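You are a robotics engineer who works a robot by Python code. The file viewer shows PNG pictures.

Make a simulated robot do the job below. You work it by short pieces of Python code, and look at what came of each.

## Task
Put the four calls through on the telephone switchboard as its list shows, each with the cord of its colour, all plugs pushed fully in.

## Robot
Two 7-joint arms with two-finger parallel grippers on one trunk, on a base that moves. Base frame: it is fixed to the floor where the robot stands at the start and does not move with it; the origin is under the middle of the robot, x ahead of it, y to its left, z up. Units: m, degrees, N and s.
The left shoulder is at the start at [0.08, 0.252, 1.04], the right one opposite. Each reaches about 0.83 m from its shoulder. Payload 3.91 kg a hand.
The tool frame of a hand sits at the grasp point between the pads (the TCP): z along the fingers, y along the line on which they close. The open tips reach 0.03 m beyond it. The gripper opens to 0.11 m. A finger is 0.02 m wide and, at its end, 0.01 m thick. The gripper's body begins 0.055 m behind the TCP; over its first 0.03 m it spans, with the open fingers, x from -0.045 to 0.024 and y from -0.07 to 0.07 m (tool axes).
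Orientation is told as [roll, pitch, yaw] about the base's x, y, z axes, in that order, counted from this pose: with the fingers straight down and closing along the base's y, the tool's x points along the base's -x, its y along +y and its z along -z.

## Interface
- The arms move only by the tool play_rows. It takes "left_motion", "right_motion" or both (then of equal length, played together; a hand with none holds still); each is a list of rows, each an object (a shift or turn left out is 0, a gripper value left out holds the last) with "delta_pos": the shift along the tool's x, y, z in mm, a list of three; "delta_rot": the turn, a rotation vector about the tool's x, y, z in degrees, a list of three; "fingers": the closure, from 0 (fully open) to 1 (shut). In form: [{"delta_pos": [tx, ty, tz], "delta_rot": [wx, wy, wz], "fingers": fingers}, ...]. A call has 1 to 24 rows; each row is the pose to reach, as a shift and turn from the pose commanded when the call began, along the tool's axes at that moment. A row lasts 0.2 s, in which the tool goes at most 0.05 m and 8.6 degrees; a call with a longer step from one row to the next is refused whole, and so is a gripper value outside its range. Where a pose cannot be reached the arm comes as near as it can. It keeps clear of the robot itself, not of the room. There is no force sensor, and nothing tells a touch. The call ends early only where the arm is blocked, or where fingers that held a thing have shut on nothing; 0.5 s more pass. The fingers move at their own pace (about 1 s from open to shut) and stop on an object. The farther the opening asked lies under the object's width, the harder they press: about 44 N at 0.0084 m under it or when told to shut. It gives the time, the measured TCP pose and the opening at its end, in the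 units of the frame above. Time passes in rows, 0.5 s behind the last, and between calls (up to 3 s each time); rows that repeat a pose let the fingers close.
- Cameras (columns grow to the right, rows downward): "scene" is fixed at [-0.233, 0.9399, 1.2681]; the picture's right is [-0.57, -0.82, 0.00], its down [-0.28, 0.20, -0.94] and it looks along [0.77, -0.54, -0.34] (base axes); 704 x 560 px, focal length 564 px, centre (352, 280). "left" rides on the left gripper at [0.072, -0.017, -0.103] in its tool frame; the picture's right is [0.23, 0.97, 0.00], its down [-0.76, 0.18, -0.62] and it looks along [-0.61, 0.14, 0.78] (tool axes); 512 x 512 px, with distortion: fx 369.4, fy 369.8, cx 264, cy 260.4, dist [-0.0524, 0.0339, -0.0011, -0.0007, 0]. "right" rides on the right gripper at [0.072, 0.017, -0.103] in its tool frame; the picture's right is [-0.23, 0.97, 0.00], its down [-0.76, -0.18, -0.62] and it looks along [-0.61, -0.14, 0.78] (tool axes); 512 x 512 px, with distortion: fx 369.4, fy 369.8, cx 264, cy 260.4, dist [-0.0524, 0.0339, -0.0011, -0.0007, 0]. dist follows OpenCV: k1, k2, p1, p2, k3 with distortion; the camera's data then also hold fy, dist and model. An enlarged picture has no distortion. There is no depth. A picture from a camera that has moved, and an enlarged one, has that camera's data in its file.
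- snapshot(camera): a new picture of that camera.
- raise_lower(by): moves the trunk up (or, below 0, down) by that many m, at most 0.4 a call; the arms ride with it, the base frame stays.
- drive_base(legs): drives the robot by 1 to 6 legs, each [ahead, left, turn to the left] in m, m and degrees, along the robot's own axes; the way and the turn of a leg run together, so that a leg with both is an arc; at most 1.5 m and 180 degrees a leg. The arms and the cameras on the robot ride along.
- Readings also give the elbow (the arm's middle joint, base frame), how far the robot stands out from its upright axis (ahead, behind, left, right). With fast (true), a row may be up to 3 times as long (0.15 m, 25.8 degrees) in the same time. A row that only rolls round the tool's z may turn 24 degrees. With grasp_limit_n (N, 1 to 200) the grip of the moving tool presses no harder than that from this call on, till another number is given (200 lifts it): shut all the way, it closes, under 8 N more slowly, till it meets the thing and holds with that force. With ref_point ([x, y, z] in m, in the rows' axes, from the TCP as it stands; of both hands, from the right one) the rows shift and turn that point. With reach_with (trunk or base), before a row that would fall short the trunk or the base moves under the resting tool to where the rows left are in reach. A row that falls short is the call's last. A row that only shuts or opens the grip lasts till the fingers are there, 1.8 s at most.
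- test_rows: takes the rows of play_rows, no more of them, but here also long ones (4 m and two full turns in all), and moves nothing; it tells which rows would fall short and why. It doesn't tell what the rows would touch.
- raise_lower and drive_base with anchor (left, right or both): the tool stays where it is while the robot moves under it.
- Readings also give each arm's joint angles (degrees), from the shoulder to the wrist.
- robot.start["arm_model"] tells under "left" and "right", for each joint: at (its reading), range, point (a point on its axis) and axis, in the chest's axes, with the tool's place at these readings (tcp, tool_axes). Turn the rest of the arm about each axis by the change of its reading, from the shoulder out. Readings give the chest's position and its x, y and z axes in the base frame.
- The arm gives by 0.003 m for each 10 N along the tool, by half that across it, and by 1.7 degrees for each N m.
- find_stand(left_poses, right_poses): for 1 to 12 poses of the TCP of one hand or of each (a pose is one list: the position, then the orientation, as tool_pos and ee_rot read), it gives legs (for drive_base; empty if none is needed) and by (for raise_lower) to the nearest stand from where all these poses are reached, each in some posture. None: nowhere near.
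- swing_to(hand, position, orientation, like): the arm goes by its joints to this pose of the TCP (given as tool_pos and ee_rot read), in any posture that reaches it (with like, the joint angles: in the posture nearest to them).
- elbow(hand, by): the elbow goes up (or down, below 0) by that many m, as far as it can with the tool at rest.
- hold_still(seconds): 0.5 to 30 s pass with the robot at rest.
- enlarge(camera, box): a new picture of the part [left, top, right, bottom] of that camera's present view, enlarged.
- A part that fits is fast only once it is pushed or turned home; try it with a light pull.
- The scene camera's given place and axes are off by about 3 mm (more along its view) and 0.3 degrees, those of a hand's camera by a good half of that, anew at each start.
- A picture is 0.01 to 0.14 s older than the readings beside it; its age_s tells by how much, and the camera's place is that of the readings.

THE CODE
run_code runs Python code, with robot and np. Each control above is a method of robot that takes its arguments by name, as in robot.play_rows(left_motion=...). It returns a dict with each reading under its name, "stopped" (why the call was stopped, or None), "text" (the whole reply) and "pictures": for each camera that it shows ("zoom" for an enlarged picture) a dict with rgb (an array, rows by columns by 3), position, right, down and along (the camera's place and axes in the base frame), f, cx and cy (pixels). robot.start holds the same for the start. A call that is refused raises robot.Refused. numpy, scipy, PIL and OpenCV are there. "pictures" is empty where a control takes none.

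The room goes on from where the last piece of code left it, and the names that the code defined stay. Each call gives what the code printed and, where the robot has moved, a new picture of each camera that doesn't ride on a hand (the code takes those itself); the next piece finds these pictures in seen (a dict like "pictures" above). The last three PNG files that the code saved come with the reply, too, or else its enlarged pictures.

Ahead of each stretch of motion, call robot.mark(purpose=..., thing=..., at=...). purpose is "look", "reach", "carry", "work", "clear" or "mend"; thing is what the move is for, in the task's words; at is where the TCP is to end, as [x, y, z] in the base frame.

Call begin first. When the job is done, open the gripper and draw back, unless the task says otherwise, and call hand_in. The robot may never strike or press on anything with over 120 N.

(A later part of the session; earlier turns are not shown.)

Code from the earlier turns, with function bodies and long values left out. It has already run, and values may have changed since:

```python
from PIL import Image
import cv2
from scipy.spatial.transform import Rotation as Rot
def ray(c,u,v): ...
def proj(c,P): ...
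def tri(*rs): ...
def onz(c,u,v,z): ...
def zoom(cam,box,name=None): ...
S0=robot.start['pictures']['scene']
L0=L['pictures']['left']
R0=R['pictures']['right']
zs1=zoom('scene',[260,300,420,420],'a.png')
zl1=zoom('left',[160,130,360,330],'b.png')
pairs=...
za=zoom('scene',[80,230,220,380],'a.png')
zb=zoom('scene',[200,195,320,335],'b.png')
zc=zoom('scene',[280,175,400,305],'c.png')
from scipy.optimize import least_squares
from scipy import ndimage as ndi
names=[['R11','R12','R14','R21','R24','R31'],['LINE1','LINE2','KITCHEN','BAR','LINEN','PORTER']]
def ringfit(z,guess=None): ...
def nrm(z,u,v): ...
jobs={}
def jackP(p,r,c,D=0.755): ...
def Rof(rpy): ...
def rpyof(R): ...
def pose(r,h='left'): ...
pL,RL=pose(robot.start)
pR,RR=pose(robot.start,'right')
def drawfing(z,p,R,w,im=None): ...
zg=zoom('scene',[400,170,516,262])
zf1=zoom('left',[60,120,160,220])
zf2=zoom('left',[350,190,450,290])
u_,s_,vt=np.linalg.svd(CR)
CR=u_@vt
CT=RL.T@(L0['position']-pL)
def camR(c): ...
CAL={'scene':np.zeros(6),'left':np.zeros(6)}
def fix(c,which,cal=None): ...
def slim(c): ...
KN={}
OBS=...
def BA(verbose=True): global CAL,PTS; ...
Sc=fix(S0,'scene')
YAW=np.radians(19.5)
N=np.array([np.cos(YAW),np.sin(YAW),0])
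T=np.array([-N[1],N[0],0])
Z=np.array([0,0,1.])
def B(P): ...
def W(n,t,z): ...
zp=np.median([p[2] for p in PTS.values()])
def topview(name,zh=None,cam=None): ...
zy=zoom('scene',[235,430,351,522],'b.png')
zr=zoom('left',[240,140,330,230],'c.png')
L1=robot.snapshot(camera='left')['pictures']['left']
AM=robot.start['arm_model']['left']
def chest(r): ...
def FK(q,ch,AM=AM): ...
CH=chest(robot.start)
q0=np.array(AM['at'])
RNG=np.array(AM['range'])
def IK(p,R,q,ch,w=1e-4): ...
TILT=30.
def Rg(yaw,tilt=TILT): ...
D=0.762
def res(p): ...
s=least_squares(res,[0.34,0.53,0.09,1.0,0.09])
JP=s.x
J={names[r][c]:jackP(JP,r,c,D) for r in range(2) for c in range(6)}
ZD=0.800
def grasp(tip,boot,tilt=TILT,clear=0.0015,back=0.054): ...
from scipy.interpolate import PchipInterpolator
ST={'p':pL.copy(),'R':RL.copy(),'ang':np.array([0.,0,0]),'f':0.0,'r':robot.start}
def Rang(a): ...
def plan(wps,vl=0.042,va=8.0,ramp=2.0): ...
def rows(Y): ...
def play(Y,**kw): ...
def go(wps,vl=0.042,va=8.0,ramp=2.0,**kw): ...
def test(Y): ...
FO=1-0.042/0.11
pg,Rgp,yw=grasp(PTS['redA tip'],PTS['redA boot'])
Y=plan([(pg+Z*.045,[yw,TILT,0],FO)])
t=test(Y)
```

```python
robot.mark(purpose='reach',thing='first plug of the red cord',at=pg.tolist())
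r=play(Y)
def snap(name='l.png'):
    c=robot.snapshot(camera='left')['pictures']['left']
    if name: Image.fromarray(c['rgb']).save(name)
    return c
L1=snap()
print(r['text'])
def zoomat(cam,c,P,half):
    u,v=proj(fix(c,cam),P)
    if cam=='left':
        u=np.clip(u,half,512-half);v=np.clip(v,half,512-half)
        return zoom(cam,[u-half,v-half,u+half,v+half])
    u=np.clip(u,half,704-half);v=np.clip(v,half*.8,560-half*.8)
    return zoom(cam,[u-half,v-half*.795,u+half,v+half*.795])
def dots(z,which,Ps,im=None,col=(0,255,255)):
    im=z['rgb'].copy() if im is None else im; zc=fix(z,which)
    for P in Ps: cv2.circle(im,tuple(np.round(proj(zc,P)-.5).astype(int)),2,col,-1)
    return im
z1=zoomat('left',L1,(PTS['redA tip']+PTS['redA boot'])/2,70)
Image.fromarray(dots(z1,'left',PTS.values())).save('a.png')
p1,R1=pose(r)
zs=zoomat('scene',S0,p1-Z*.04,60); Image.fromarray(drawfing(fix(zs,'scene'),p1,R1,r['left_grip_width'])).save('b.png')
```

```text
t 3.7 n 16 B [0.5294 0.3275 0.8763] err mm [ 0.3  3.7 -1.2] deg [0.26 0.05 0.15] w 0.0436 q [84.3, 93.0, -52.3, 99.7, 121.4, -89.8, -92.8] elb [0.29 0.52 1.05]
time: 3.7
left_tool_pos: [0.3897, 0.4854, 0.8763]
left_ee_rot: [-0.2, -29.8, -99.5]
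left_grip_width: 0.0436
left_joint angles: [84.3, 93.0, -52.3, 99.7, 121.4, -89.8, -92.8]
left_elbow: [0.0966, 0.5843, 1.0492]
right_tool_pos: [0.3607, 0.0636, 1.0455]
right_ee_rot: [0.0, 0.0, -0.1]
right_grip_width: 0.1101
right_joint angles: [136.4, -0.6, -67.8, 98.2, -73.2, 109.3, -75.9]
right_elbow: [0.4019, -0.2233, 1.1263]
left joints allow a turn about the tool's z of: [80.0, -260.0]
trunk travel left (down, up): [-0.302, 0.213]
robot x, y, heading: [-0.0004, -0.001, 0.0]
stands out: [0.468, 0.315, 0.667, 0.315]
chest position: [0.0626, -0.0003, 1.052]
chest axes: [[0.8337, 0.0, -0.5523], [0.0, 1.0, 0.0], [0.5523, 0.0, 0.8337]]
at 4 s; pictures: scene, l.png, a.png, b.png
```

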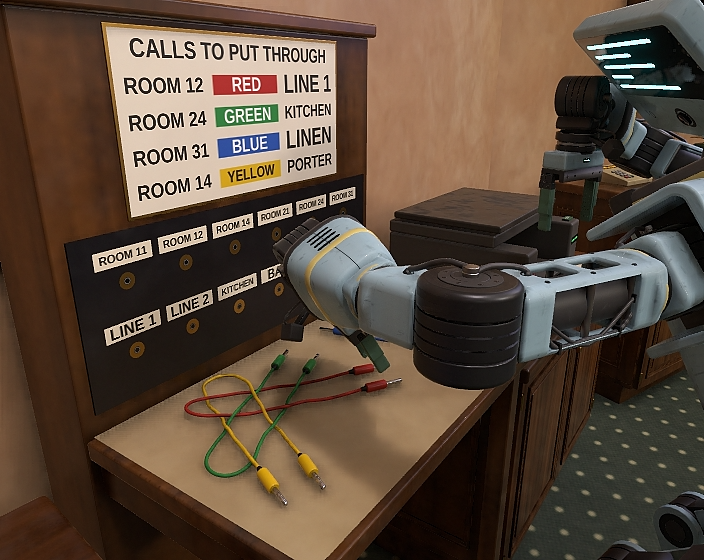

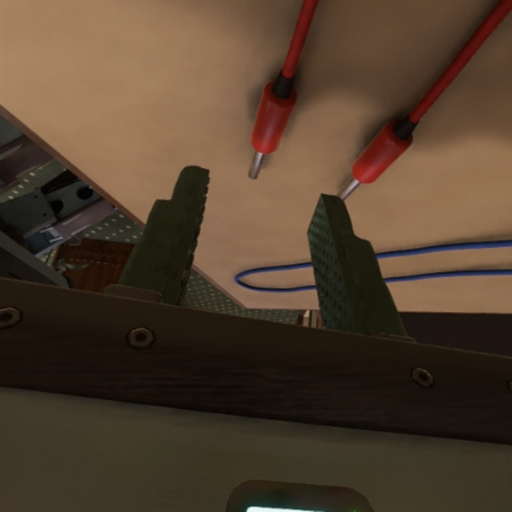

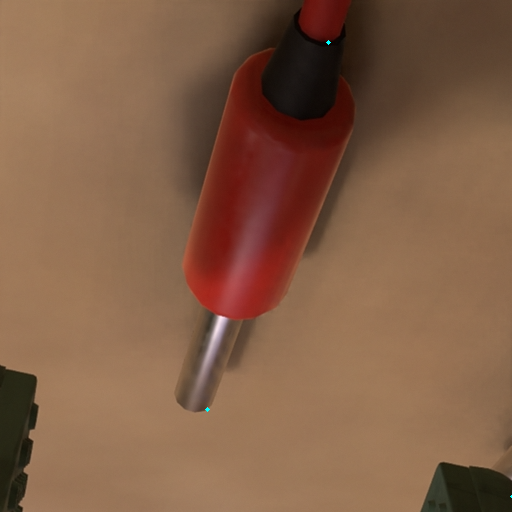

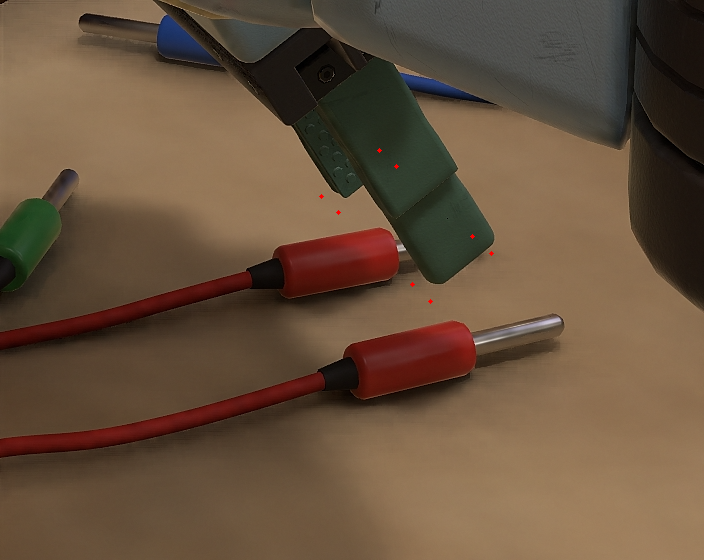

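```python
def toolpose(c):
    R=camR(c)@CR.T; return np.array(c['position'])-R@CT,R
L2=snap(None)
for c in (L1,L2):
    p,R=toolpose(c); print(p,rpyof(R),c['age_s'])
print(ST['p'],ST['ang'])
z1=zoomat('left',L1,(PTS['redA tip']+PTS['redA boot'])/2,70)
Image.fromarray(dots(z1,'left',PTS.values())).save('a.png')
z2=zoomat('left',L1,(PTS['redB tip']+PTS['redB boot'])/2,70)
Image.fromarray(dots(z2,'left',PTS.values())).save('b.png')
zoom('scene',[260,200,460,380],'c.png');
```

```text
[0.3896 0.4833 0.8773] [ -0.392  -29.7557 -99.3984] 0.049
[0.3896 0.4833 0.8773] [ -0.392  -29.7557 -99.3984] 0.049
[0.3906 0.4819 0.8775] [-99.7545  30.       0.    ]
at 4 s; pictures: a.png, b.png, c.png
```

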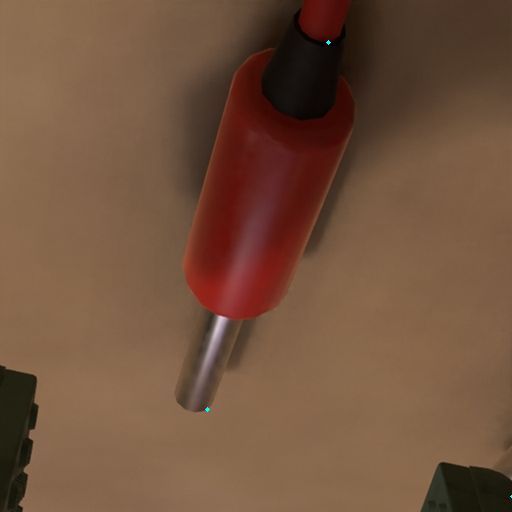

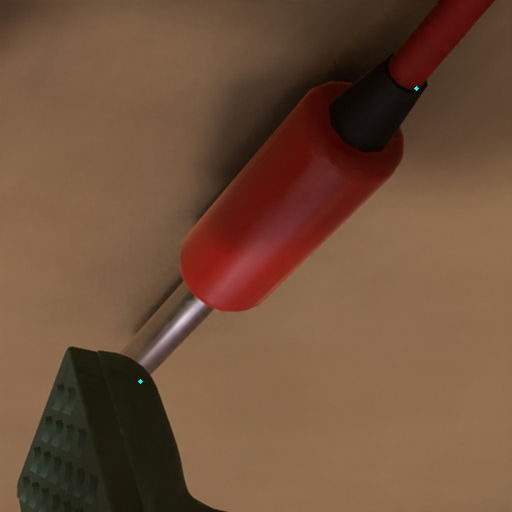

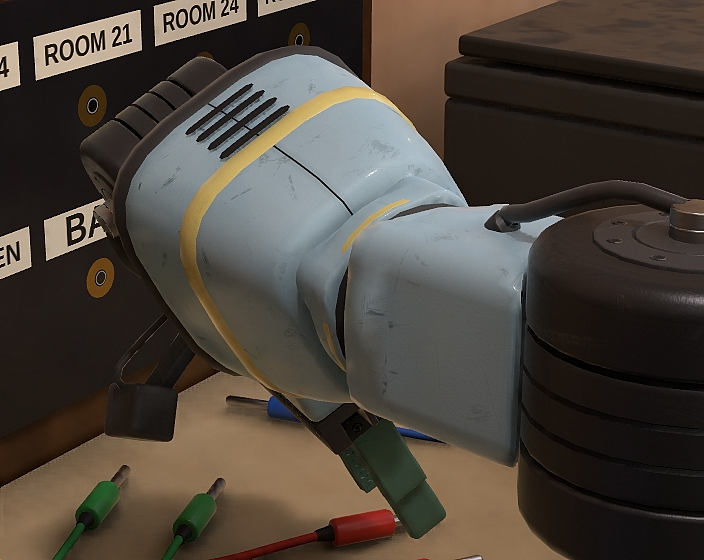

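```python
def cmask(rgb,col):
    im=cv2.GaussianBlur(rgb.astype(np.float32),(0,0),1.2)+2; r,g,b=im[...,0],im[...,1],im[...,2]
    if col=='red': m=(r>2.15*g)&(r>30)
    if col=='green': m=(g>1.55*r)&(g>1.3*b)&(g>25)
    if col=='blue': m=(b>1.3*r)&(b>1.15*g)&(b>25)
    if col=='yellow': m=(b<0.33*r)&(g>0.55*r)&(g<r)&(r>50)
    return m
BL,BR,PINL,PINR=0.034,0.008,0.030,0.0032
def rays(c,uv):
    d=np.array(c['along'])+np.outer((uv[:,0]-c['cx'])/c['f'],c['right'])+np.outer((uv[:,1]-c['cy'])/c['f'],c['down'])
    return np.array(c['position']),d/np.linalg.norm(d,axis=1)[:,None]
def sil(o,d,C,a,L,R,rr=0.0015):
    s=((C-o)@d.T)[:,None]+np.linspace(-L/2-R,L/2+R,121)[None,:]
    P=o+d[:,None,:]*s[...,None]-C; h=P@a; rho=np.sqrt(np.maximum((P*P).sum(-1)-h*h,0))
    dx=rho-R+rr; dy=np.abs(h)-L/2+rr
    return (np.minimum(np.maximum(dx,dy),0)+np.hypot(np.maximum(dx,0),np.maximum(dy,0))-rr).min(1)
def axis(yaw,el): return np.array([np.cos(yaw)*np.cos(el),np.sin(yaw)*np.cos(el),np.sin(el)])
def contour(z,which,col,C,m=None):
    zc=fix(z,which); rpx=BR*z['f']/((C-zc['position'])@zc['along'])
    m=ndi.binary_fill_holes(cv2.morphologyEx((cmask(z['rgb'],col) if m is None else m).astype(np.uint8),cv2.MORPH_CLOSE,np.ones((5,5),np.uint8)))
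    k=max(3,int(rpx*.3))|1; m=cv2.morphologyEx(m.astype(np.uint8),cv2.MORPH_OPEN,cv2.getStructuringElement(cv2.MORPH_ELLIPSE,(k,k)))
    cs,_=cv2.findContours(m,cv2.RETR_EXTERNAL,cv2.CHAIN_APPROX_NONE); q=proj(zc,C)
    c=max(cs,key=lambda c:cv2.pointPolygonTest(c,(float(q[0]),float(q[1])),True))[:,0,:].astype(float)+.5
    return c[::max(1,len(c)//120)]
def outline(z,which,C,a,im=None,pts=None):
    im=z['rgb'].copy() if im is None else im; zc=fix(z,which)
    e1=np.cross(a,Z);e1/=np.linalg.norm(e1);e2=np.cross(a,e1)
    for prof in ([(-BL/2,BR-.001),(-BL/2+.001,BR),(BL/2-.001,BR),(BL/2,BR-.001)],[(BL/2,PINR),(BL/2+PINL-.002,PINR),(BL/2+PINL,.001)],[(-BL/2,.0045),(-BL/2-.009,.003)]):
        q=np.array([proj(zc,C+a*h+r*(np.cos(t)*e1+np.sin(t)*e2)) for h,r in prof for t in np.linspace(0,6.28,40)])
        cv2.polylines(im,[cv2.convexHull(((q-.5)*16).round().astype(np.int32))],True,(0,255,255),1,cv2.LINE_AA,4)
    if pts is not None:
        for p in pts: im[int(p[1]),int(p[0])]=(255,255,255)
    return im
def fitplug(views,col,C,a,zfix=None,dims=False):
    cs=[contour(z,w,col,C) for z,w in views]; rs=[rays(fix(z,w),c) for (z,w),c in zip(views,cs)]
    def f(x):
        aa=axis(x[3],x[4]); r=[sil(o,d,x[:3],aa,x[5],x[6])/.0002 for o,d in rs]
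        r=[np.sign(e)*np.sqrt(np.log1p(e*e)) for e in r]
        r.append([(x[5]-BL)/(.01 if dims else 1e-5),(x[6]-BR)/(.01 if dims else 2e-5)])
        if zfix is not None: r.append([(x[2]-zfix)/1e-5,x[4]/.003])
        return np.concatenate(r)
    s=least_squares(f,np.r_[C,np.arctan2(a[1],a[0]),np.arcsin(a[2]),BL,BR],x_scale=[1e-3]*3+[.03,.03,1e-3,1e-3]); x=s.x
    print('C',x[:3],'B',B(x[:3]),'yaw,el',np.degrees(x[3:5]).round(1),'L,R',x[5:],'rms',np.sqrt(np.mean(s.fun**2)).round(2))
    return x[:3],axis(x[3],x[4]),cs
a=PTS['redA tip']-PTS['redA boot'];a/=np.linalg.norm(a);C=PTS['redA tip']-a*.047
zs=zoomat('scene',S0,C,58)
fitplug([(zs,'scene')],'red',C,a,.808,True);fitplug([(z1,'left')],'red',C,a,.808,True);fitplug([(zr,'left')],'red',C,a,.808,True)
C1,a1,cs=fitplug([(zs,'scene'),(z1,'left'),(zr,'left')],'red',C,a,None,True)
Image.fromarray(outline(zs,'scene',C1,a1,pts=cs[0])).save('a.png')
Image.fromarray(np.hstack([outline(z1,'left',C1,a1,pts=cs[1]),outline(zr,'left',C1,a1,pts=cs[2])])).save('b.png')
p1,R1=toolpose(L1)
zs5=zoomat('scene',S0,p1-Z*.04,58); Image.fromarray(drawfing(fix(zs5,'scene'),p1,R1,r['left_grip_width'])).save('c.png')
```

```text
C [0.3881 0.4673 0.808 ] B [0.5218 0.3109 0.808 ] yaw,el [-100.2   -0. ] L,R [0.0332 0.0071] rms 0.88
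C [0.3867 0.4694 0.808 ] B [0.5212 0.3134 0.808 ] yaw,el [-100.5   -0. ] L,R [0.0336 0.0069] rms 1.17
C [0.3879 0.4672 0.808 ] B [0.5216 0.3109 0.808 ] yaw,el [-100.7    0. ] L,R [0.0335 0.0072] rms 0.74
C [0.3878 0.4674 0.8082] B [0.5216 0.3112 0.8082] yaw,el [-100.7    0.2] L,R [0.0329 0.0071] rms 1.28
at 4 s; pictures: a.png, b.png, c.png
```

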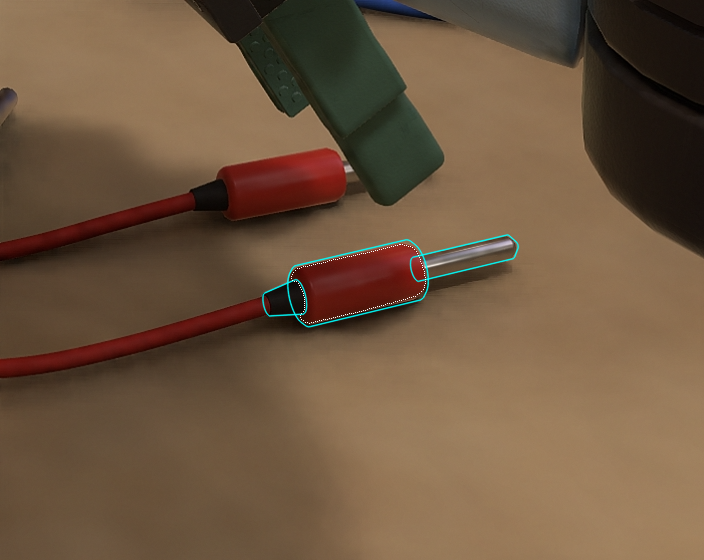

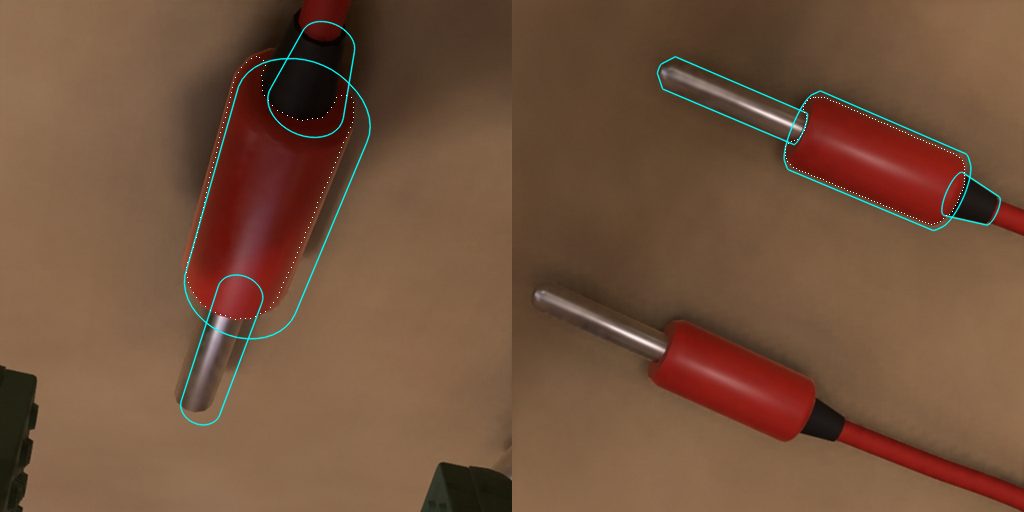

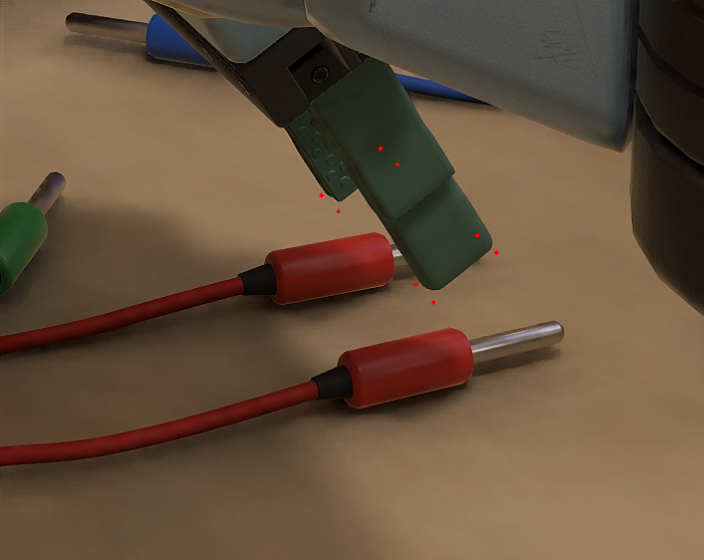

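```python
BL,BR,PINL,PINR=0.0338,0.0075,0.030,0.0028
ZD=0.8005
def graspC(C,a,tilt=TILT,clear=0.0012,back=0.009):
    yaw=np.degrees(np.arctan2(a[1],a[0])); ah=axis(np.radians(yaw),0)
    R=Rg(yaw,tilt); low=C-ah*back; low[2]=ZD+clear
    return low-R@np.array([.01,0,.03]),yaw
def sync(c):
    # take the settled measured position as the present commanded one
    p,R=toolpose(c); print('sync mm',(B(p-ST['p'])*1000).round(1),'deg',B(Rot.from_matrix(R@ST['R'].T).as_rotvec(degrees=True)).round(2)); return p-ST['p']
off=sync(L1)
pg,yw=graspC(C1,a1); print(pg,yw)
r=go([(pg-off,[yw,TILT,0],FO)],vl=0.02)
Lg=snap('l.png'); sync(Lg)
zs=zoomat('scene',S0,C1,58); Image.fromarray(zs['rgb']).save('a.png')
def grip(f,**kw): return play([np.r_[ST['p'],ST['ang'],f]],**kw)
r=grip(1.0)
Lg=snap('l.png'); sync(Lg)
zs=zoomat('scene',S0,C1,58); Image.fromarray(zs['rgb']).save('b.png')
```

```text
sync mm [-0.5  1.7 -0.2] deg [0.38 0.18 0.16]
[0.3907 0.4825 0.8327] -100.69891106628623
t 5.2 n 5 B [0.5279 0.323  0.8329] err mm [-1.9  0.3  0. ] deg [0.26 0.05 0.1 ] w 0.0436 q [80.5, 91.7, -55.4, 99.0, 119.8, -84.3, -96.8] elb [0.29 0.52 1.05]
sync mm [-2.2  1.8 -0.1] deg [ 0.33  0.14 -0.08]
t 6.0 n 1 B [0.5278 0.323  0.8328] err mm [-2.   0.4 -0.1] deg [0.22 0.17 0.05] w 0.0134 q [80.4, 91.8, -55.4, 99.0, 119.8, -84.3, -96.8] elb [0.29 0.52 1.05]
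sync mm [-2.3  1.8 -0.1] deg [ 0.33  0.15 -0.08]
at 6 s; pictures: scene, a.png, l.png, b.png
```

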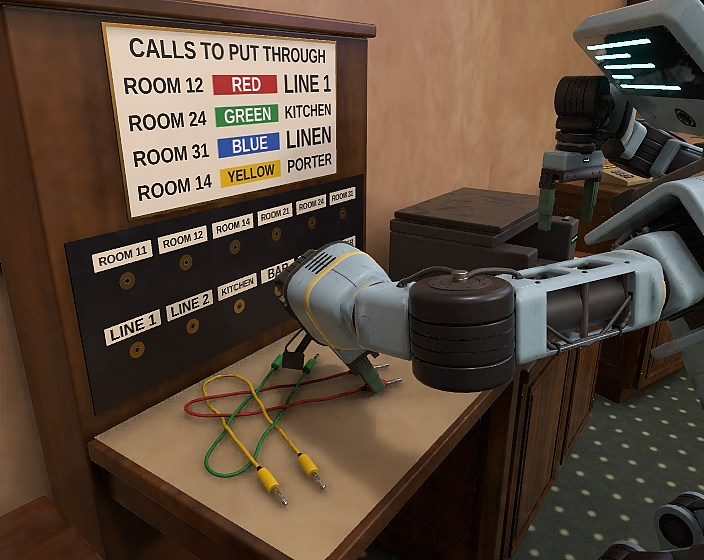

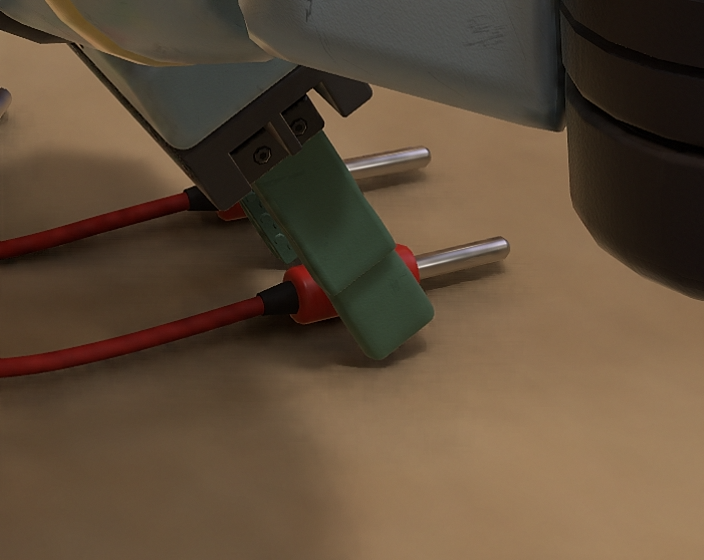

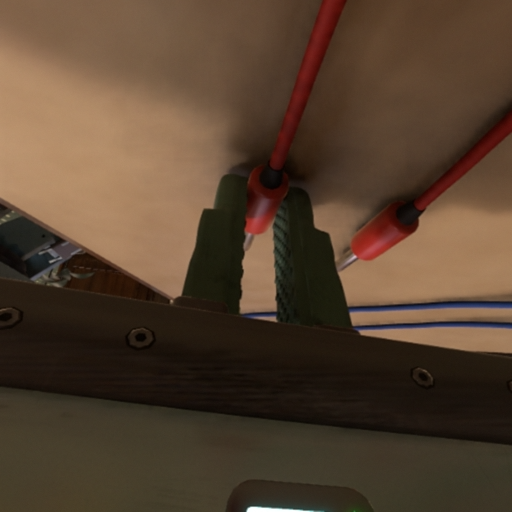

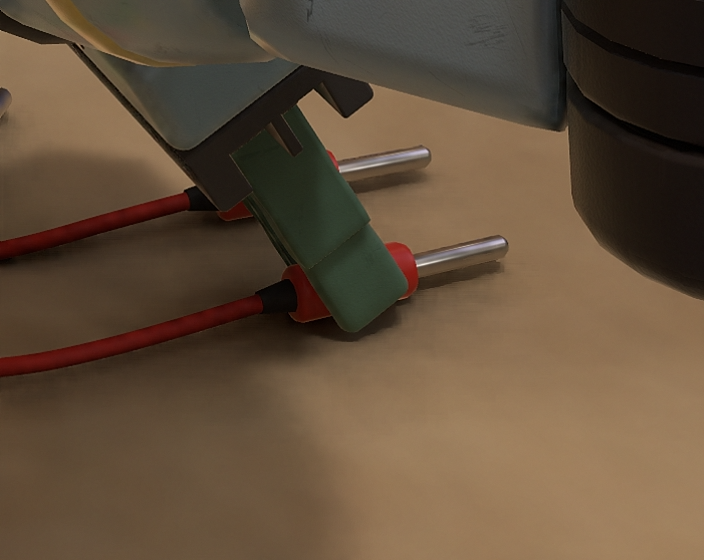

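```python
CT=np.array([0.072,-0.017,-0.103])
zh0=zoom('left',[210,160,310,260]); Image.fromarray(zh0['rgb']).save('c.png')
YB=19.7
TIP=np.array([0.0626,0,-0.0247]) # tip from the TCP: ahead, left, up
def tipvec(ang): return Rang(ang)@Rg(0).T@TIP
def pre(k,gap,ang): return J[k]-N*gap-tipvec(ang)
ang=[YB,TILT,0]
pt=pre('LINE1',0.02,ang)
Y=plan([(ST['p']+Z*.04+T*.005,ST['ang']+[5,0,0],None),(W(.60,.44,.955),[-40,TILT,0],None),(pt,ang,None)]); print(len(Y)); t=test(Y)
assert 'every row' in t['text']
robot.mark(purpose='carry',thing='red plug to LINE 1',at=pt.tolist())
r=play(Y)
Lp=snap('l.png'); sync(Lp)
zs=zoomat('scene',S0,J['LINE1']-N*.03,58); Image.fromarray(zs['rgb']).save('b.png')
zh=zoom('left',[190,160,330,300]); Image.fromarray(np.hstack([zh0['rgb'],zh['rgb']])).save('c.png')
```

```text
18
every row is in reach
t 9.8 n 18 B [0.6739 0.5642 0.9311] err mm [-1.8  1.2  0.8] deg [ 0.09 -0.4   0.15] w 0.0134 q [76.1, 97.0, -40.1, 73.1, 95.0, -63.6, -1.7] elb [0.28 0.52 1.07]
sync mm [-3.   1.5  0.4] deg [-0.   -0.4   0.09]
at 10 s; pictures: scene, l.png, b.png, c.png
```

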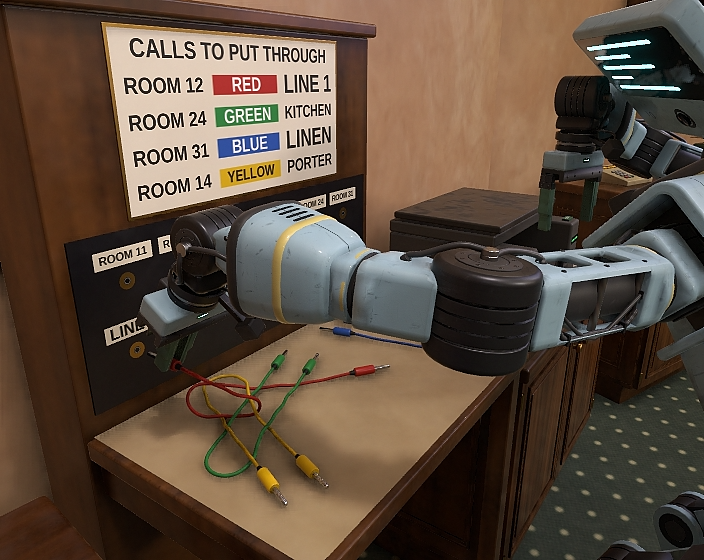

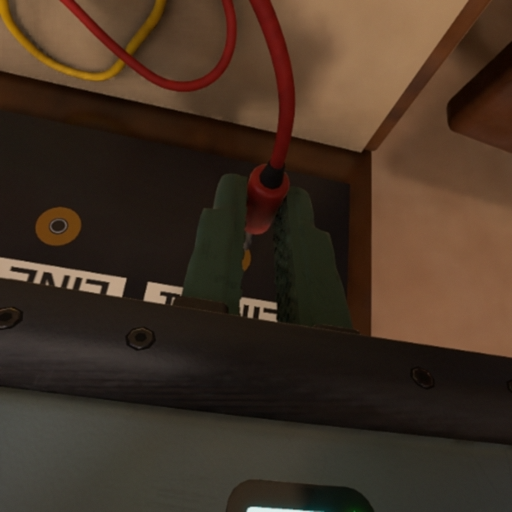

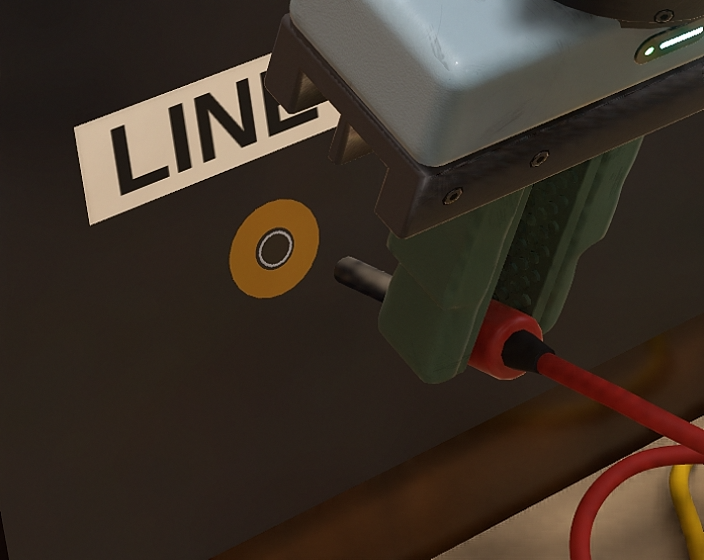

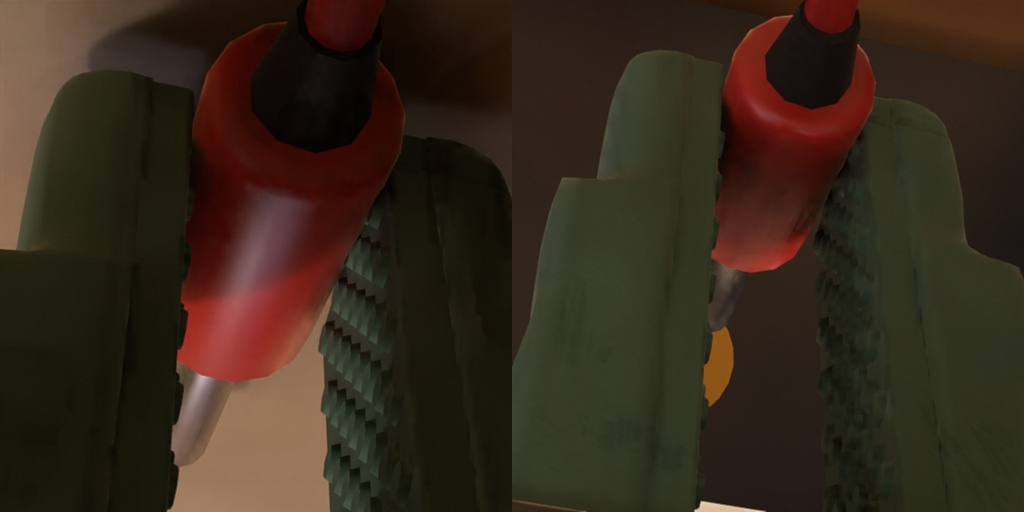

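```python
YAW=np.radians(YB); N=np.array([np.cos(YAW),np.sin(YAW),0]); T=np.array([-N[1],N[0],0])
def onboard(c,u,v,D_):
    o,d=ray(c,u,v); return B(o+d*(D_-o@N)/(d@N))
b0=B(J['LINE1']); print(b0); DB=b0[0]
zac=fix(za,'scene')
for p in [(181,373),(387,296),(394,351),(191,432),(136,93),(355,38),(361,98),(146,159),(36,50)]: print(onboard(zac,*p,DB)-b0)
for p in [(99,414),(362,283),(363,174)]: print(onboard(Sc,*p,DB)-b0)
zfull=zoom('left',[0,0,512,512],'a.png'); print(zfull['f'],zfull['cx'],zfull['cy'])
```

```text
[0.7602 0.5606 0.9056]
[0.    0.043 0.047]
[ 0.     -0.0433  0.0469]
[ 0.     -0.0433  0.0238]
[0.     0.0429 0.0238]
[0.     0.0425 0.1504]
[-0.     -0.0437  0.1498]
[ 0.     -0.043   0.1268]
[0.     0.0428 0.127 ]
[0.     0.0732 0.1727]
[ 0.      0.0696 -0.068 ]
[-0.     -0.5549 -0.0659]
[ 0.     -0.5569  0.1724]
362.0 263.3 259.4
at 10 s; pictures: a.png
```

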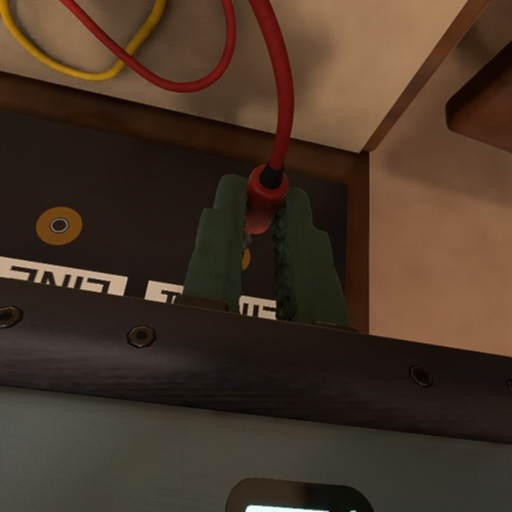

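```python
GP=np.array([0.0978,0.1032,0.0431,0.0238,0.0470,0.0125]) # dt dz hw zlo zhi rr
O=W(*b0)
def model(g):
    P=[];Nn=[];K=[]
    for r_ in range(2):
        for c in range(6):
            o=O-T*c*g[0]+Z*r_*g[1]
            for t in np.linspace(0,2*np.pi,48,endpoint=False):
                d=np.cos(t)*T+np.sin(t)*Z;P.append(o+g[5]*d);Nn.append(d);K.append(0)
            for s in np.linspace(-.95,.95,20):
                P.append(o+T*s*g[2]+Z*g[3]);Nn.append(-Z);K.append(1);P.append(o+T*s*g[2]+Z*g[4]);Nn.append(Z);K.append(1)
            for s in np.linspace(.08,.92,12):
                for sg in (1,-1): P.append(o+T*sg*g[2]+Z*(g[3]+s*(g[4]-g[3])));Nn.append(sg*T);K.append(1)
    return np.array(P),np.array(Nn),np.array(K)
def projs(c,P):
    d=P-c['position'];z=d@c['along'];z=np.where(z>1e-3,z,1e-3)
    return np.c_[c['cx']+c['f']*(d@c['right'])/z,c['cy']+c['f']*(d@c['down'])/z]
def fx(c,d): return fix(c,'k',{'k':d})
HM=np.zeros((512,512),np.uint8)
for poly in ([(0,277),(512,352),(512,512),(0,512)],[(180,300),(200,207),(213,206),(218,174),(248,174),(246,245),(243,275),(242,315)],[(246,175),(260,0),(300,0),(312,188),(318,228),(332,232),(355,335),(275,325),(272,240),(247,245)]):
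    cv2.fillPoly(HM,[np.array(poly,np.int32)],1)
def edges(z,zc,which,rng_mm,g=None):
    P,Nn,K=model(GP if g is None else g); q=projs(zc,P); q2=projs(zc,P+Nn*.001); tq=projs(zc,P+np.cross(Nn,N)*.001)-q
    n=np.c_[-tq[:,1],tq[:,0]];n/=np.linalg.norm(n,axis=1)[:,None]+1e-12; sc=((q2-q)*n).sum(1); n*=np.sign(sc)[:,None]; sc=np.abs(sc)
    im=cv2.GaussianBlur(z['rgb'].astype(np.float32),(0,0),0.8);H,Wd=im.shape[:2]; out=[]
    for i in range(len(P)):
        if not(6<q[i,0]<Wd-6 and 6<q[i,1]<H-6): continue
        R_=max(2.5,rng_mm*sc[i]); s=np.arange(-R_-3,R_+3.01,.25); xy=q[i]+np.outer(s,n[i])-.5
        v=np.stack([ndi.map_coordinates(im[...,k],[xy[:,1],xy[:,0]],order=1,mode='nearest') for k in range(3)],1)
        gr=-np.gradient(ndi.gaussian_filter1d(v[:,0],2)); c=[j for j in range(12,len(s)-12) if gr[j]>=gr[j-1] and gr[j]>gr[j+1] and gr[j]>1.5]
        ok=[]
        for j in c:
            a_,b_=v[j-10],v[j+11]
            if b_.max()>75 or b_[1]>b_[0]*1.08+2 and b_[1]>b_[2]*1.15: continue
            if K[i]==0 and not(a_[0]>45 and a_[2]<.5*a_[0] and a_[1]>.5*a_[0]): continue
            if K[i]==1 and not(a_[0]>80 and a_[2]>.55*a_[0]): continue
            ok.append(j)
        if not ok: continue
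        j=ok[-1]; ds=.25*.5*(gr[j-1]-gr[j+1])/(gr[j-1]-2*gr[j]+gr[j+1]); e=q[i]+n[i]*(s[j]+ds)
        if which=='left':
            uv=(nrm(z,*e)*362+[263.3,259.4]).astype(int)
            if 0<=uv[0]<512 and 0<=uv[1]<512 and HM[uv[1],uv[0]]: continue
        out.append((i,*e,*n[i]))
    return np.array(out).reshape(-1,5)
def fitcam(zs_,which,d0,rngs=(5,2,1),dims=False,prior=(.003,.4),quiet=False):
    global GP
    d=d0.copy();g=GP.copy();Pm=model(g)[0]
    for rg in rngs:
        E=[edges(z,fx(z,d),which,rg,g) for z in zs_]
        def f(x):
            P=model(np.r_[g[0],x[6:]])[0] if dims else Pm
            r=[((projs(fx(z,x[:6]),P[e[:,0].astype(int)])-e[:,1:3])*e[:,3:5]).sum(1) for z,e in zip(zs_,E)]
            r=np.concatenate(r)/(.7*rg); r=np.sign(r)*np.sqrt(np.log1p(r*r))
            return np.r_[r,(x[:3]-d0[:3])/prior[0],(x[3:6]-d0[3:])/np.radians(prior[1])]
        s=least_squares(f,np.r_[d,g[1:]] if dims else d,x_scale=1e-3); d=s.x[:6]
        if dims: g=np.r_[g[0],s.x[6:]]
    cov=np.linalg.inv(s.jac.T@s.jac)
    if not quiet: print(which,'n',[len(e) for e in E],'rms',np.sqrt(np.mean(s.fun**2)).round(2),'d mm',(d[:3]*1000).round(1),'deg',np.degrees(d[3:]).round(2),'sd',(np.sqrt(np.diag(cov))[:3]*1000).round(2),g if dims else '')
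    if dims: GP=g
    return d,E
dS,E=fitcam([za,zb,zc],'scene',CAL['scene'],rngs=(2,1),dims=True)
J={names[r_][c]:O-T*c*GP[0]+Z*(1-r_)*GP[1] for r_ in range(2) for c in range(6)}
def handviews():
    return [zoom('left',b) for b in ([0,170,150,320],[130,170,300,340],[340,200,512,372])]
hv=handviews()
dH,E=fitcam(hv,'left',CAL['left'])
def showfit(zs_,d,E):
    ims=[];P=model(GP)[0]
    for z,e in zip(zs_,E):
        im=z['rgb'].copy()
        for q in projs(fx(z,d),P):
            if np.abs(q).max()<2000: cv2.circle(im,tuple((q-.5).round().astype(int)),1,(0,255,255),-1)
        for q in e[:,1:3]: im[int(np.clip(q[1],0,im.shape[0]-1)),int(np.clip(q[0],0,im.shape[1]-1))]=(255,0,0)
        ims.append(im)
    return np.hstack(ims)
Image.fromarray(showfit(hv,dH,E)).save('a.png')
```

```text
scene n [570, 994, 652] rms 0.18 d mm [-7.5  3.1  3.2] deg [0.12 0.01 0.03] sd [0.33 0.28 0.25] [0.0978 0.1027 0.0431 0.0234 0.047  0.0118]
left n [73, 23, 0] rms 0.33 d mm [ 4.4  2.  -3.3] deg [ 0.1  -0.16  0.24] sd [0.46 0.74 0.23]
at 10 s; pictures: a.png
```

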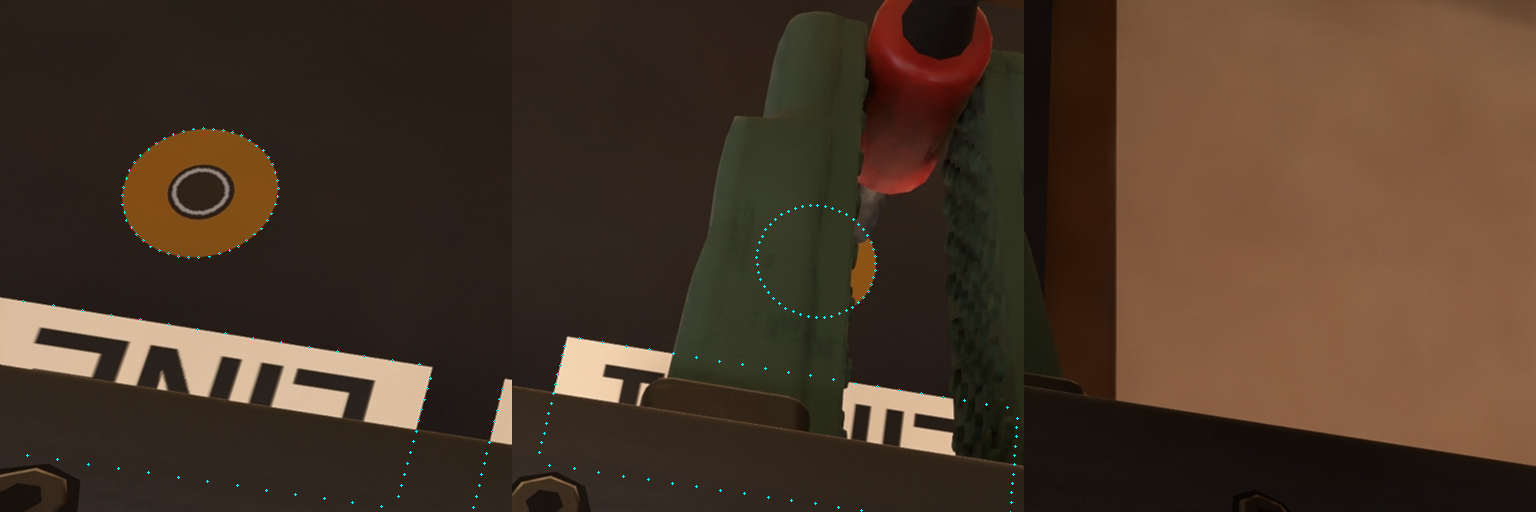

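```python
cv2.fillPoly(HM,[np.array([(247,252),(271,245),(274,318),(244,315)],np.int32)],0)
dH,E=fitcam(hv,'left',CAL['left'])
CAL['S']=dS;CAL['H']=dH
zh=zoom('left',[215,155,315,255])
ang=ST['ang']; tip0=J['LINE1']-N*.022; C0=tip0-N*(PINL+BL/2)
def gam(im,g=.55): return (255*(im/255.)**g).astype(np.uint8)
ch=contour(zh,'H','red',C0)
im=gam(zh['rgb'])
for p in ch: im[int(p[1]),int(p[0])]=(255,255,255)
Image.fromarray(cv2.resize(im,None,fx=2,fy=2,interpolation=cv2.INTER_CUBIC)).save('a.png')
Image.fromarray(cv2.resize(gam(zs['rgb'])[180:420,220:580],None,fx=3,fy=3,interpolation=cv2.INTER_CUBIC)).save('b.png')
```

```text
left n [73, 23, 0] rms 0.33 d mm [ 4.4  2.  -3.3] deg [ 0.1  -0.16  0.24] sd [0.46 0.74 0.23]
at 10 s; pictures: a.png, b.png
```

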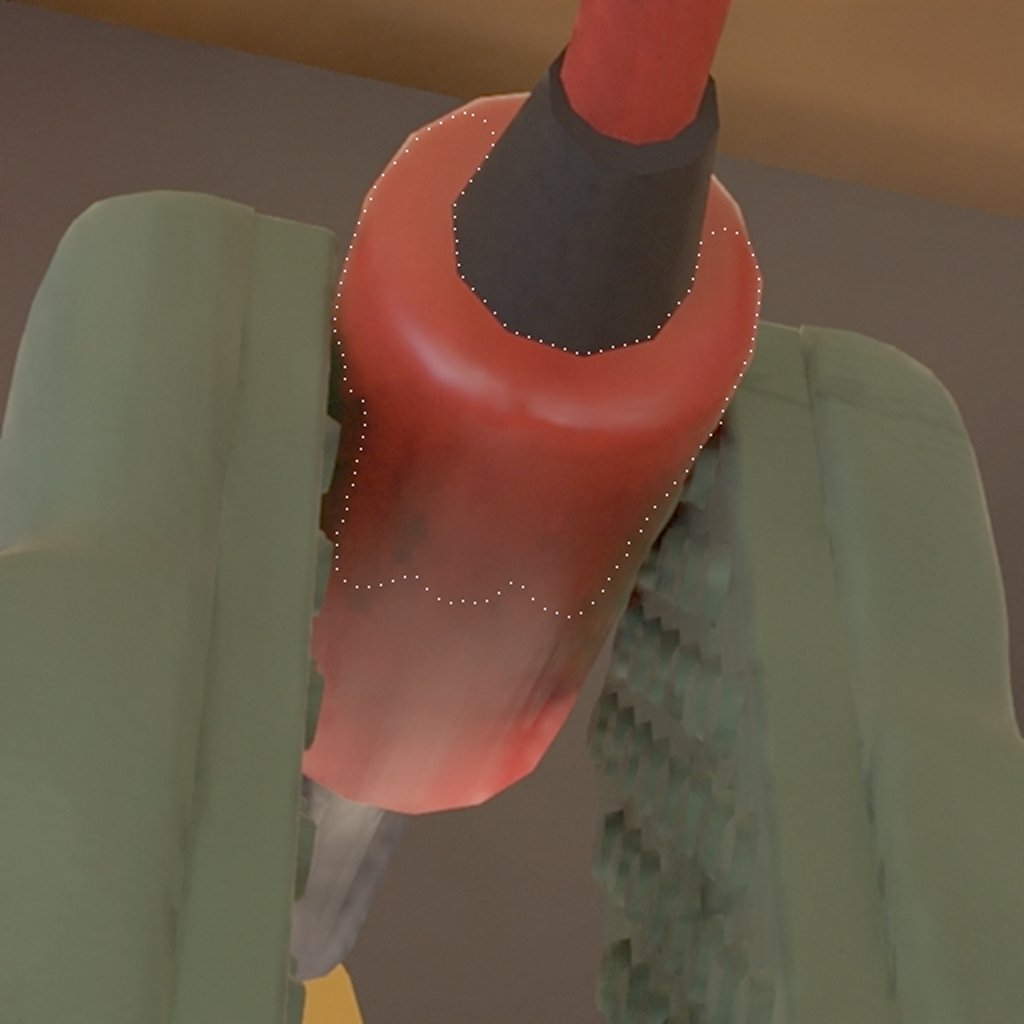

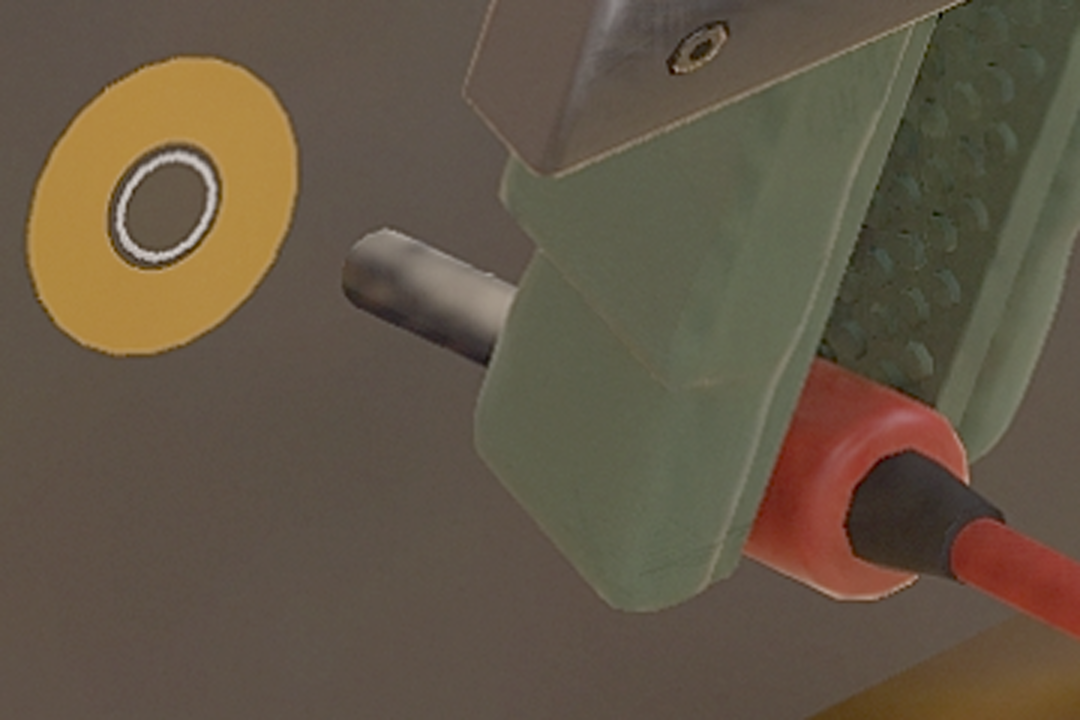

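```python
def fitman(items,tip,a,dims=False,prior=None):
    rs=[(rays(c,np.array(p,float)),k) for c,p,k in items]
    def f(x):
        aa=axis(x[3],x[4]); L_,R_,pl,pr=x[5:9]
        r=[(sil(o,d,x[:3]-aa*(pl+L_/2),aa,L_,R_,.0015) if k=='b' else sil(o,d,x[:3]-aa*pl/2,aa,pl,pr,.002))/.0001 for (o,d),k in rs]
        r.append((x[5:9]-[BL,BR,PINL,PINR])/(np.array([3e-4,3e-4,3e-4,3e-4]) if dims else 1e-6))
        if prior: r.append(prior(x[:3],aa))
        return np.concatenate(r)
    s=least_squares(f,np.r_[tip,np.arctan2(a[1],a[0]),np.arcsin(a[2]),BL,BR,PINL,PINR],x_scale=[1e-3]*3+[.03,.03]+[1e-3]*4,loss='soft_l1'); x=s.x
    print('tip B',B(x[:3]),'yaw,el',np.degrees(x[3:5]).round(2),'dims',x[5:]*1000,'rms',np.sqrt(np.mean(s.fun**2)).round(2))
    return x[:3],axis(x[3],x[4]),x[5:]
hb=(np.array([(525,93),(478,99),(412,135),(366,200),(336,300),(715,175),(741,212),(761,280),(755,352),(700,455),(640,572),(575,700),(535,770),(480,804),(412,814),(350,802),(305,776)])+.5)/2
hp=(np.array([(402,822),(378,885),(350,948),(330,975),(305,981)])+.5)/2
sp_=(np.array([(388,229),(450,257),(515,289),(352,303),(420,336),(485,366),(342,280),(348,252),(365,235)])+.5)/3+[220,180]
sb=(np.array([(820,360),(880,384),(935,409),(962,440),(968,470),(745,553),(790,576),(835,598),(875,600),(910,585)])+.5)/3+[220,180]
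ZH,ZS=fx(zh,dH),fx(zs,dS)
print(proj(ZS,J['LINE1']),(np.array([166,207])+.5)/3+[220,180])
tip,ax,dm=fitman([(ZH,hb,'b'),(ZH,hp,'p'),(ZS,sb,'b'),(ZS,sp_,'p')],tip0,N,True)
print('jack-tip mm',B(J['LINE1']-tip)*1000)
t2,a2,_=fitman([(ZH,hb,'b'),(ZH,hp,'p')],tip0,N); print('hand only',B(J['LINE1']-t2)*1000)
# in the tool frame
def intool(c,P): 
    d=CAL['left']; return CT+CR@d[:3]+CR@Rot.from_rotvec(d[3:]).as_matrix()@camR(c).T@(P-c['position'])
print(Rg(0)@intool(ZH,tip),Rg(0)@intool(ZH,tip-ax*.052))
Image.fromarray(outline(zh,'H',tip-ax*(PINL+BL/2),ax,gam(zh['rgb']))).save('a.png')
Image.fromarray(outline(zs,'S',tip-ax*(PINL+BL/2),ax,gam(zs['rgb']))).save('b.png')
```

```text
[274.9948 248.69  ] [275.5    249.1667]
tip B [0.7294 0.5642 0.9112] yaw,el [18.87  0.59] dims [32.476   7.2903 29.7871  2.9991] rms 0.99
jack-tip mm [30.7936 -3.5948 -5.6577]
tip B [0.7361 0.5651 0.9086] yaw,el [19.02  1.5 ] dims [33.8  7.5 30.   2.8] rms 0.73
hand only [24.1584 -4.4901 -2.9911]
[ 0.0581 -0.0008 -0.0233] [ 0.0061 -0.0001 -0.0235]
at 10 s; pictures: a.png, b.png
```

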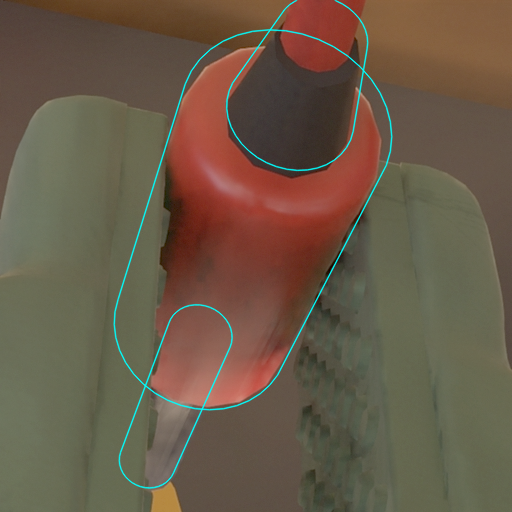

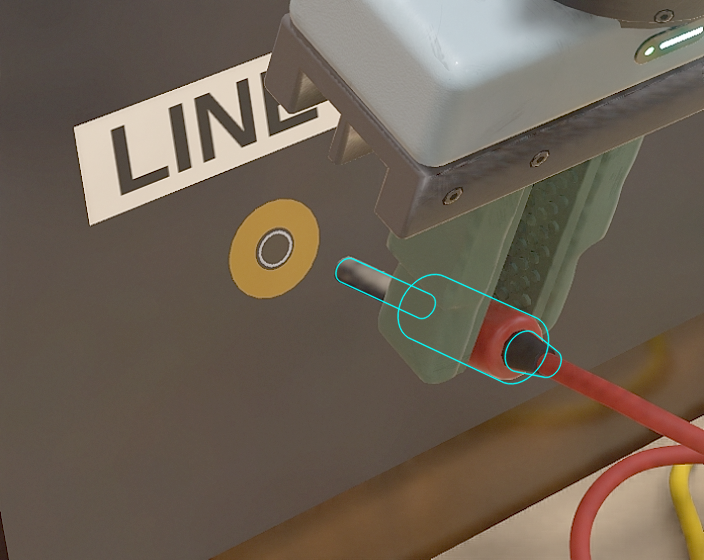

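```python
BL,BR,PINL,PINR=0.0325,0.0073,0.0298,0.0030
TIP=np.array([0.0585,-0.0005,-0.0236])
def aim(k,tip,ax,gap):
    ang=ST['ang']+[YB-np.degrees(np.arctan2(ax[1],ax[0])),-np.degrees(np.arcsin(ax[2])),0]
    return ST['p']+tipvec(ST['ang'])+(J[k]-N*gap-tip)-tipvec(ang),ang
p,ang=aim('LINE1',tip,ax,0.005); print(B(p-ST['p']),ang)
robot.mark(purpose='work',thing='red plug into LINE 1',at=(p+N*.035).tolist())
r=go([(p,ang,None)],vl=0.012)
Lp=snap(None); sync(Lp)
hv=handviews(); dH,E=fitcam(hv,'left',dH); CAL['H']=dH
zh=zoom('left',[215,155,315,255]); zs=zoomat('scene',S0,J['LINE1']-N*.03,58)
t2,a2,_=fitman([(fx(zh,dH),hb,'b'),(fx(zh,dH),hp,'p')],J['LINE1']-N*.005,N); print('hand only',B(J['LINE1']-t2)*1000)
Image.fromarray(outline(zh,'H',t2-a2*(PINL+BL/2),a2,gam(zh['rgb']))).save('a.png')
Image.fromarray(cv2.resize(outline(zs,'S',t2-a2*(PINL+BL/2),a2,gam(zs['rgb']))[180:420,220:580],None,fx=3,fy=3,interpolation=cv2.INTER_CUBIC)).save('b.png')
Image.fromarray(cv2.resize(gam(zs['rgb'])[180:420,220:580],None,fx=3,fy=3,interpolation=cv2.INTER_CUBIC)).save('c.png')
```

```text
[ 0.026  -0.0044 -0.0051] [20.5306 29.4142  0.    ]
t 11.2 n 5 B [0.7031 0.559  0.9254] err mm [-0.6  2.8  0.2] deg [ 0.09 -0.08 -0.28] w 0.0134 q [79.1, 87.8, -33.1, 66.2, 84.8, -71.2, -2.8] elb [0.31 0.51 1.04]
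sync mm [-2.  2. -1.] deg [-0.04 -0.1  -0.35]
left n [71, 28, 0] rms 0.34 d mm [ 4.2  3.  -5.4] deg [ 0.06 -0.12  0.26] sd [0.33 0.56 0.17] 
tip B [0.7552 0.5606 0.9056] yaw,el [19.28 -0.13] dims [32.5  7.3 29.8  3. ] rms 0.6
hand only [ 4.9972  0.016  -0.0576]
at 11 s; pictures: scene, a.png, b.png, c.png
```

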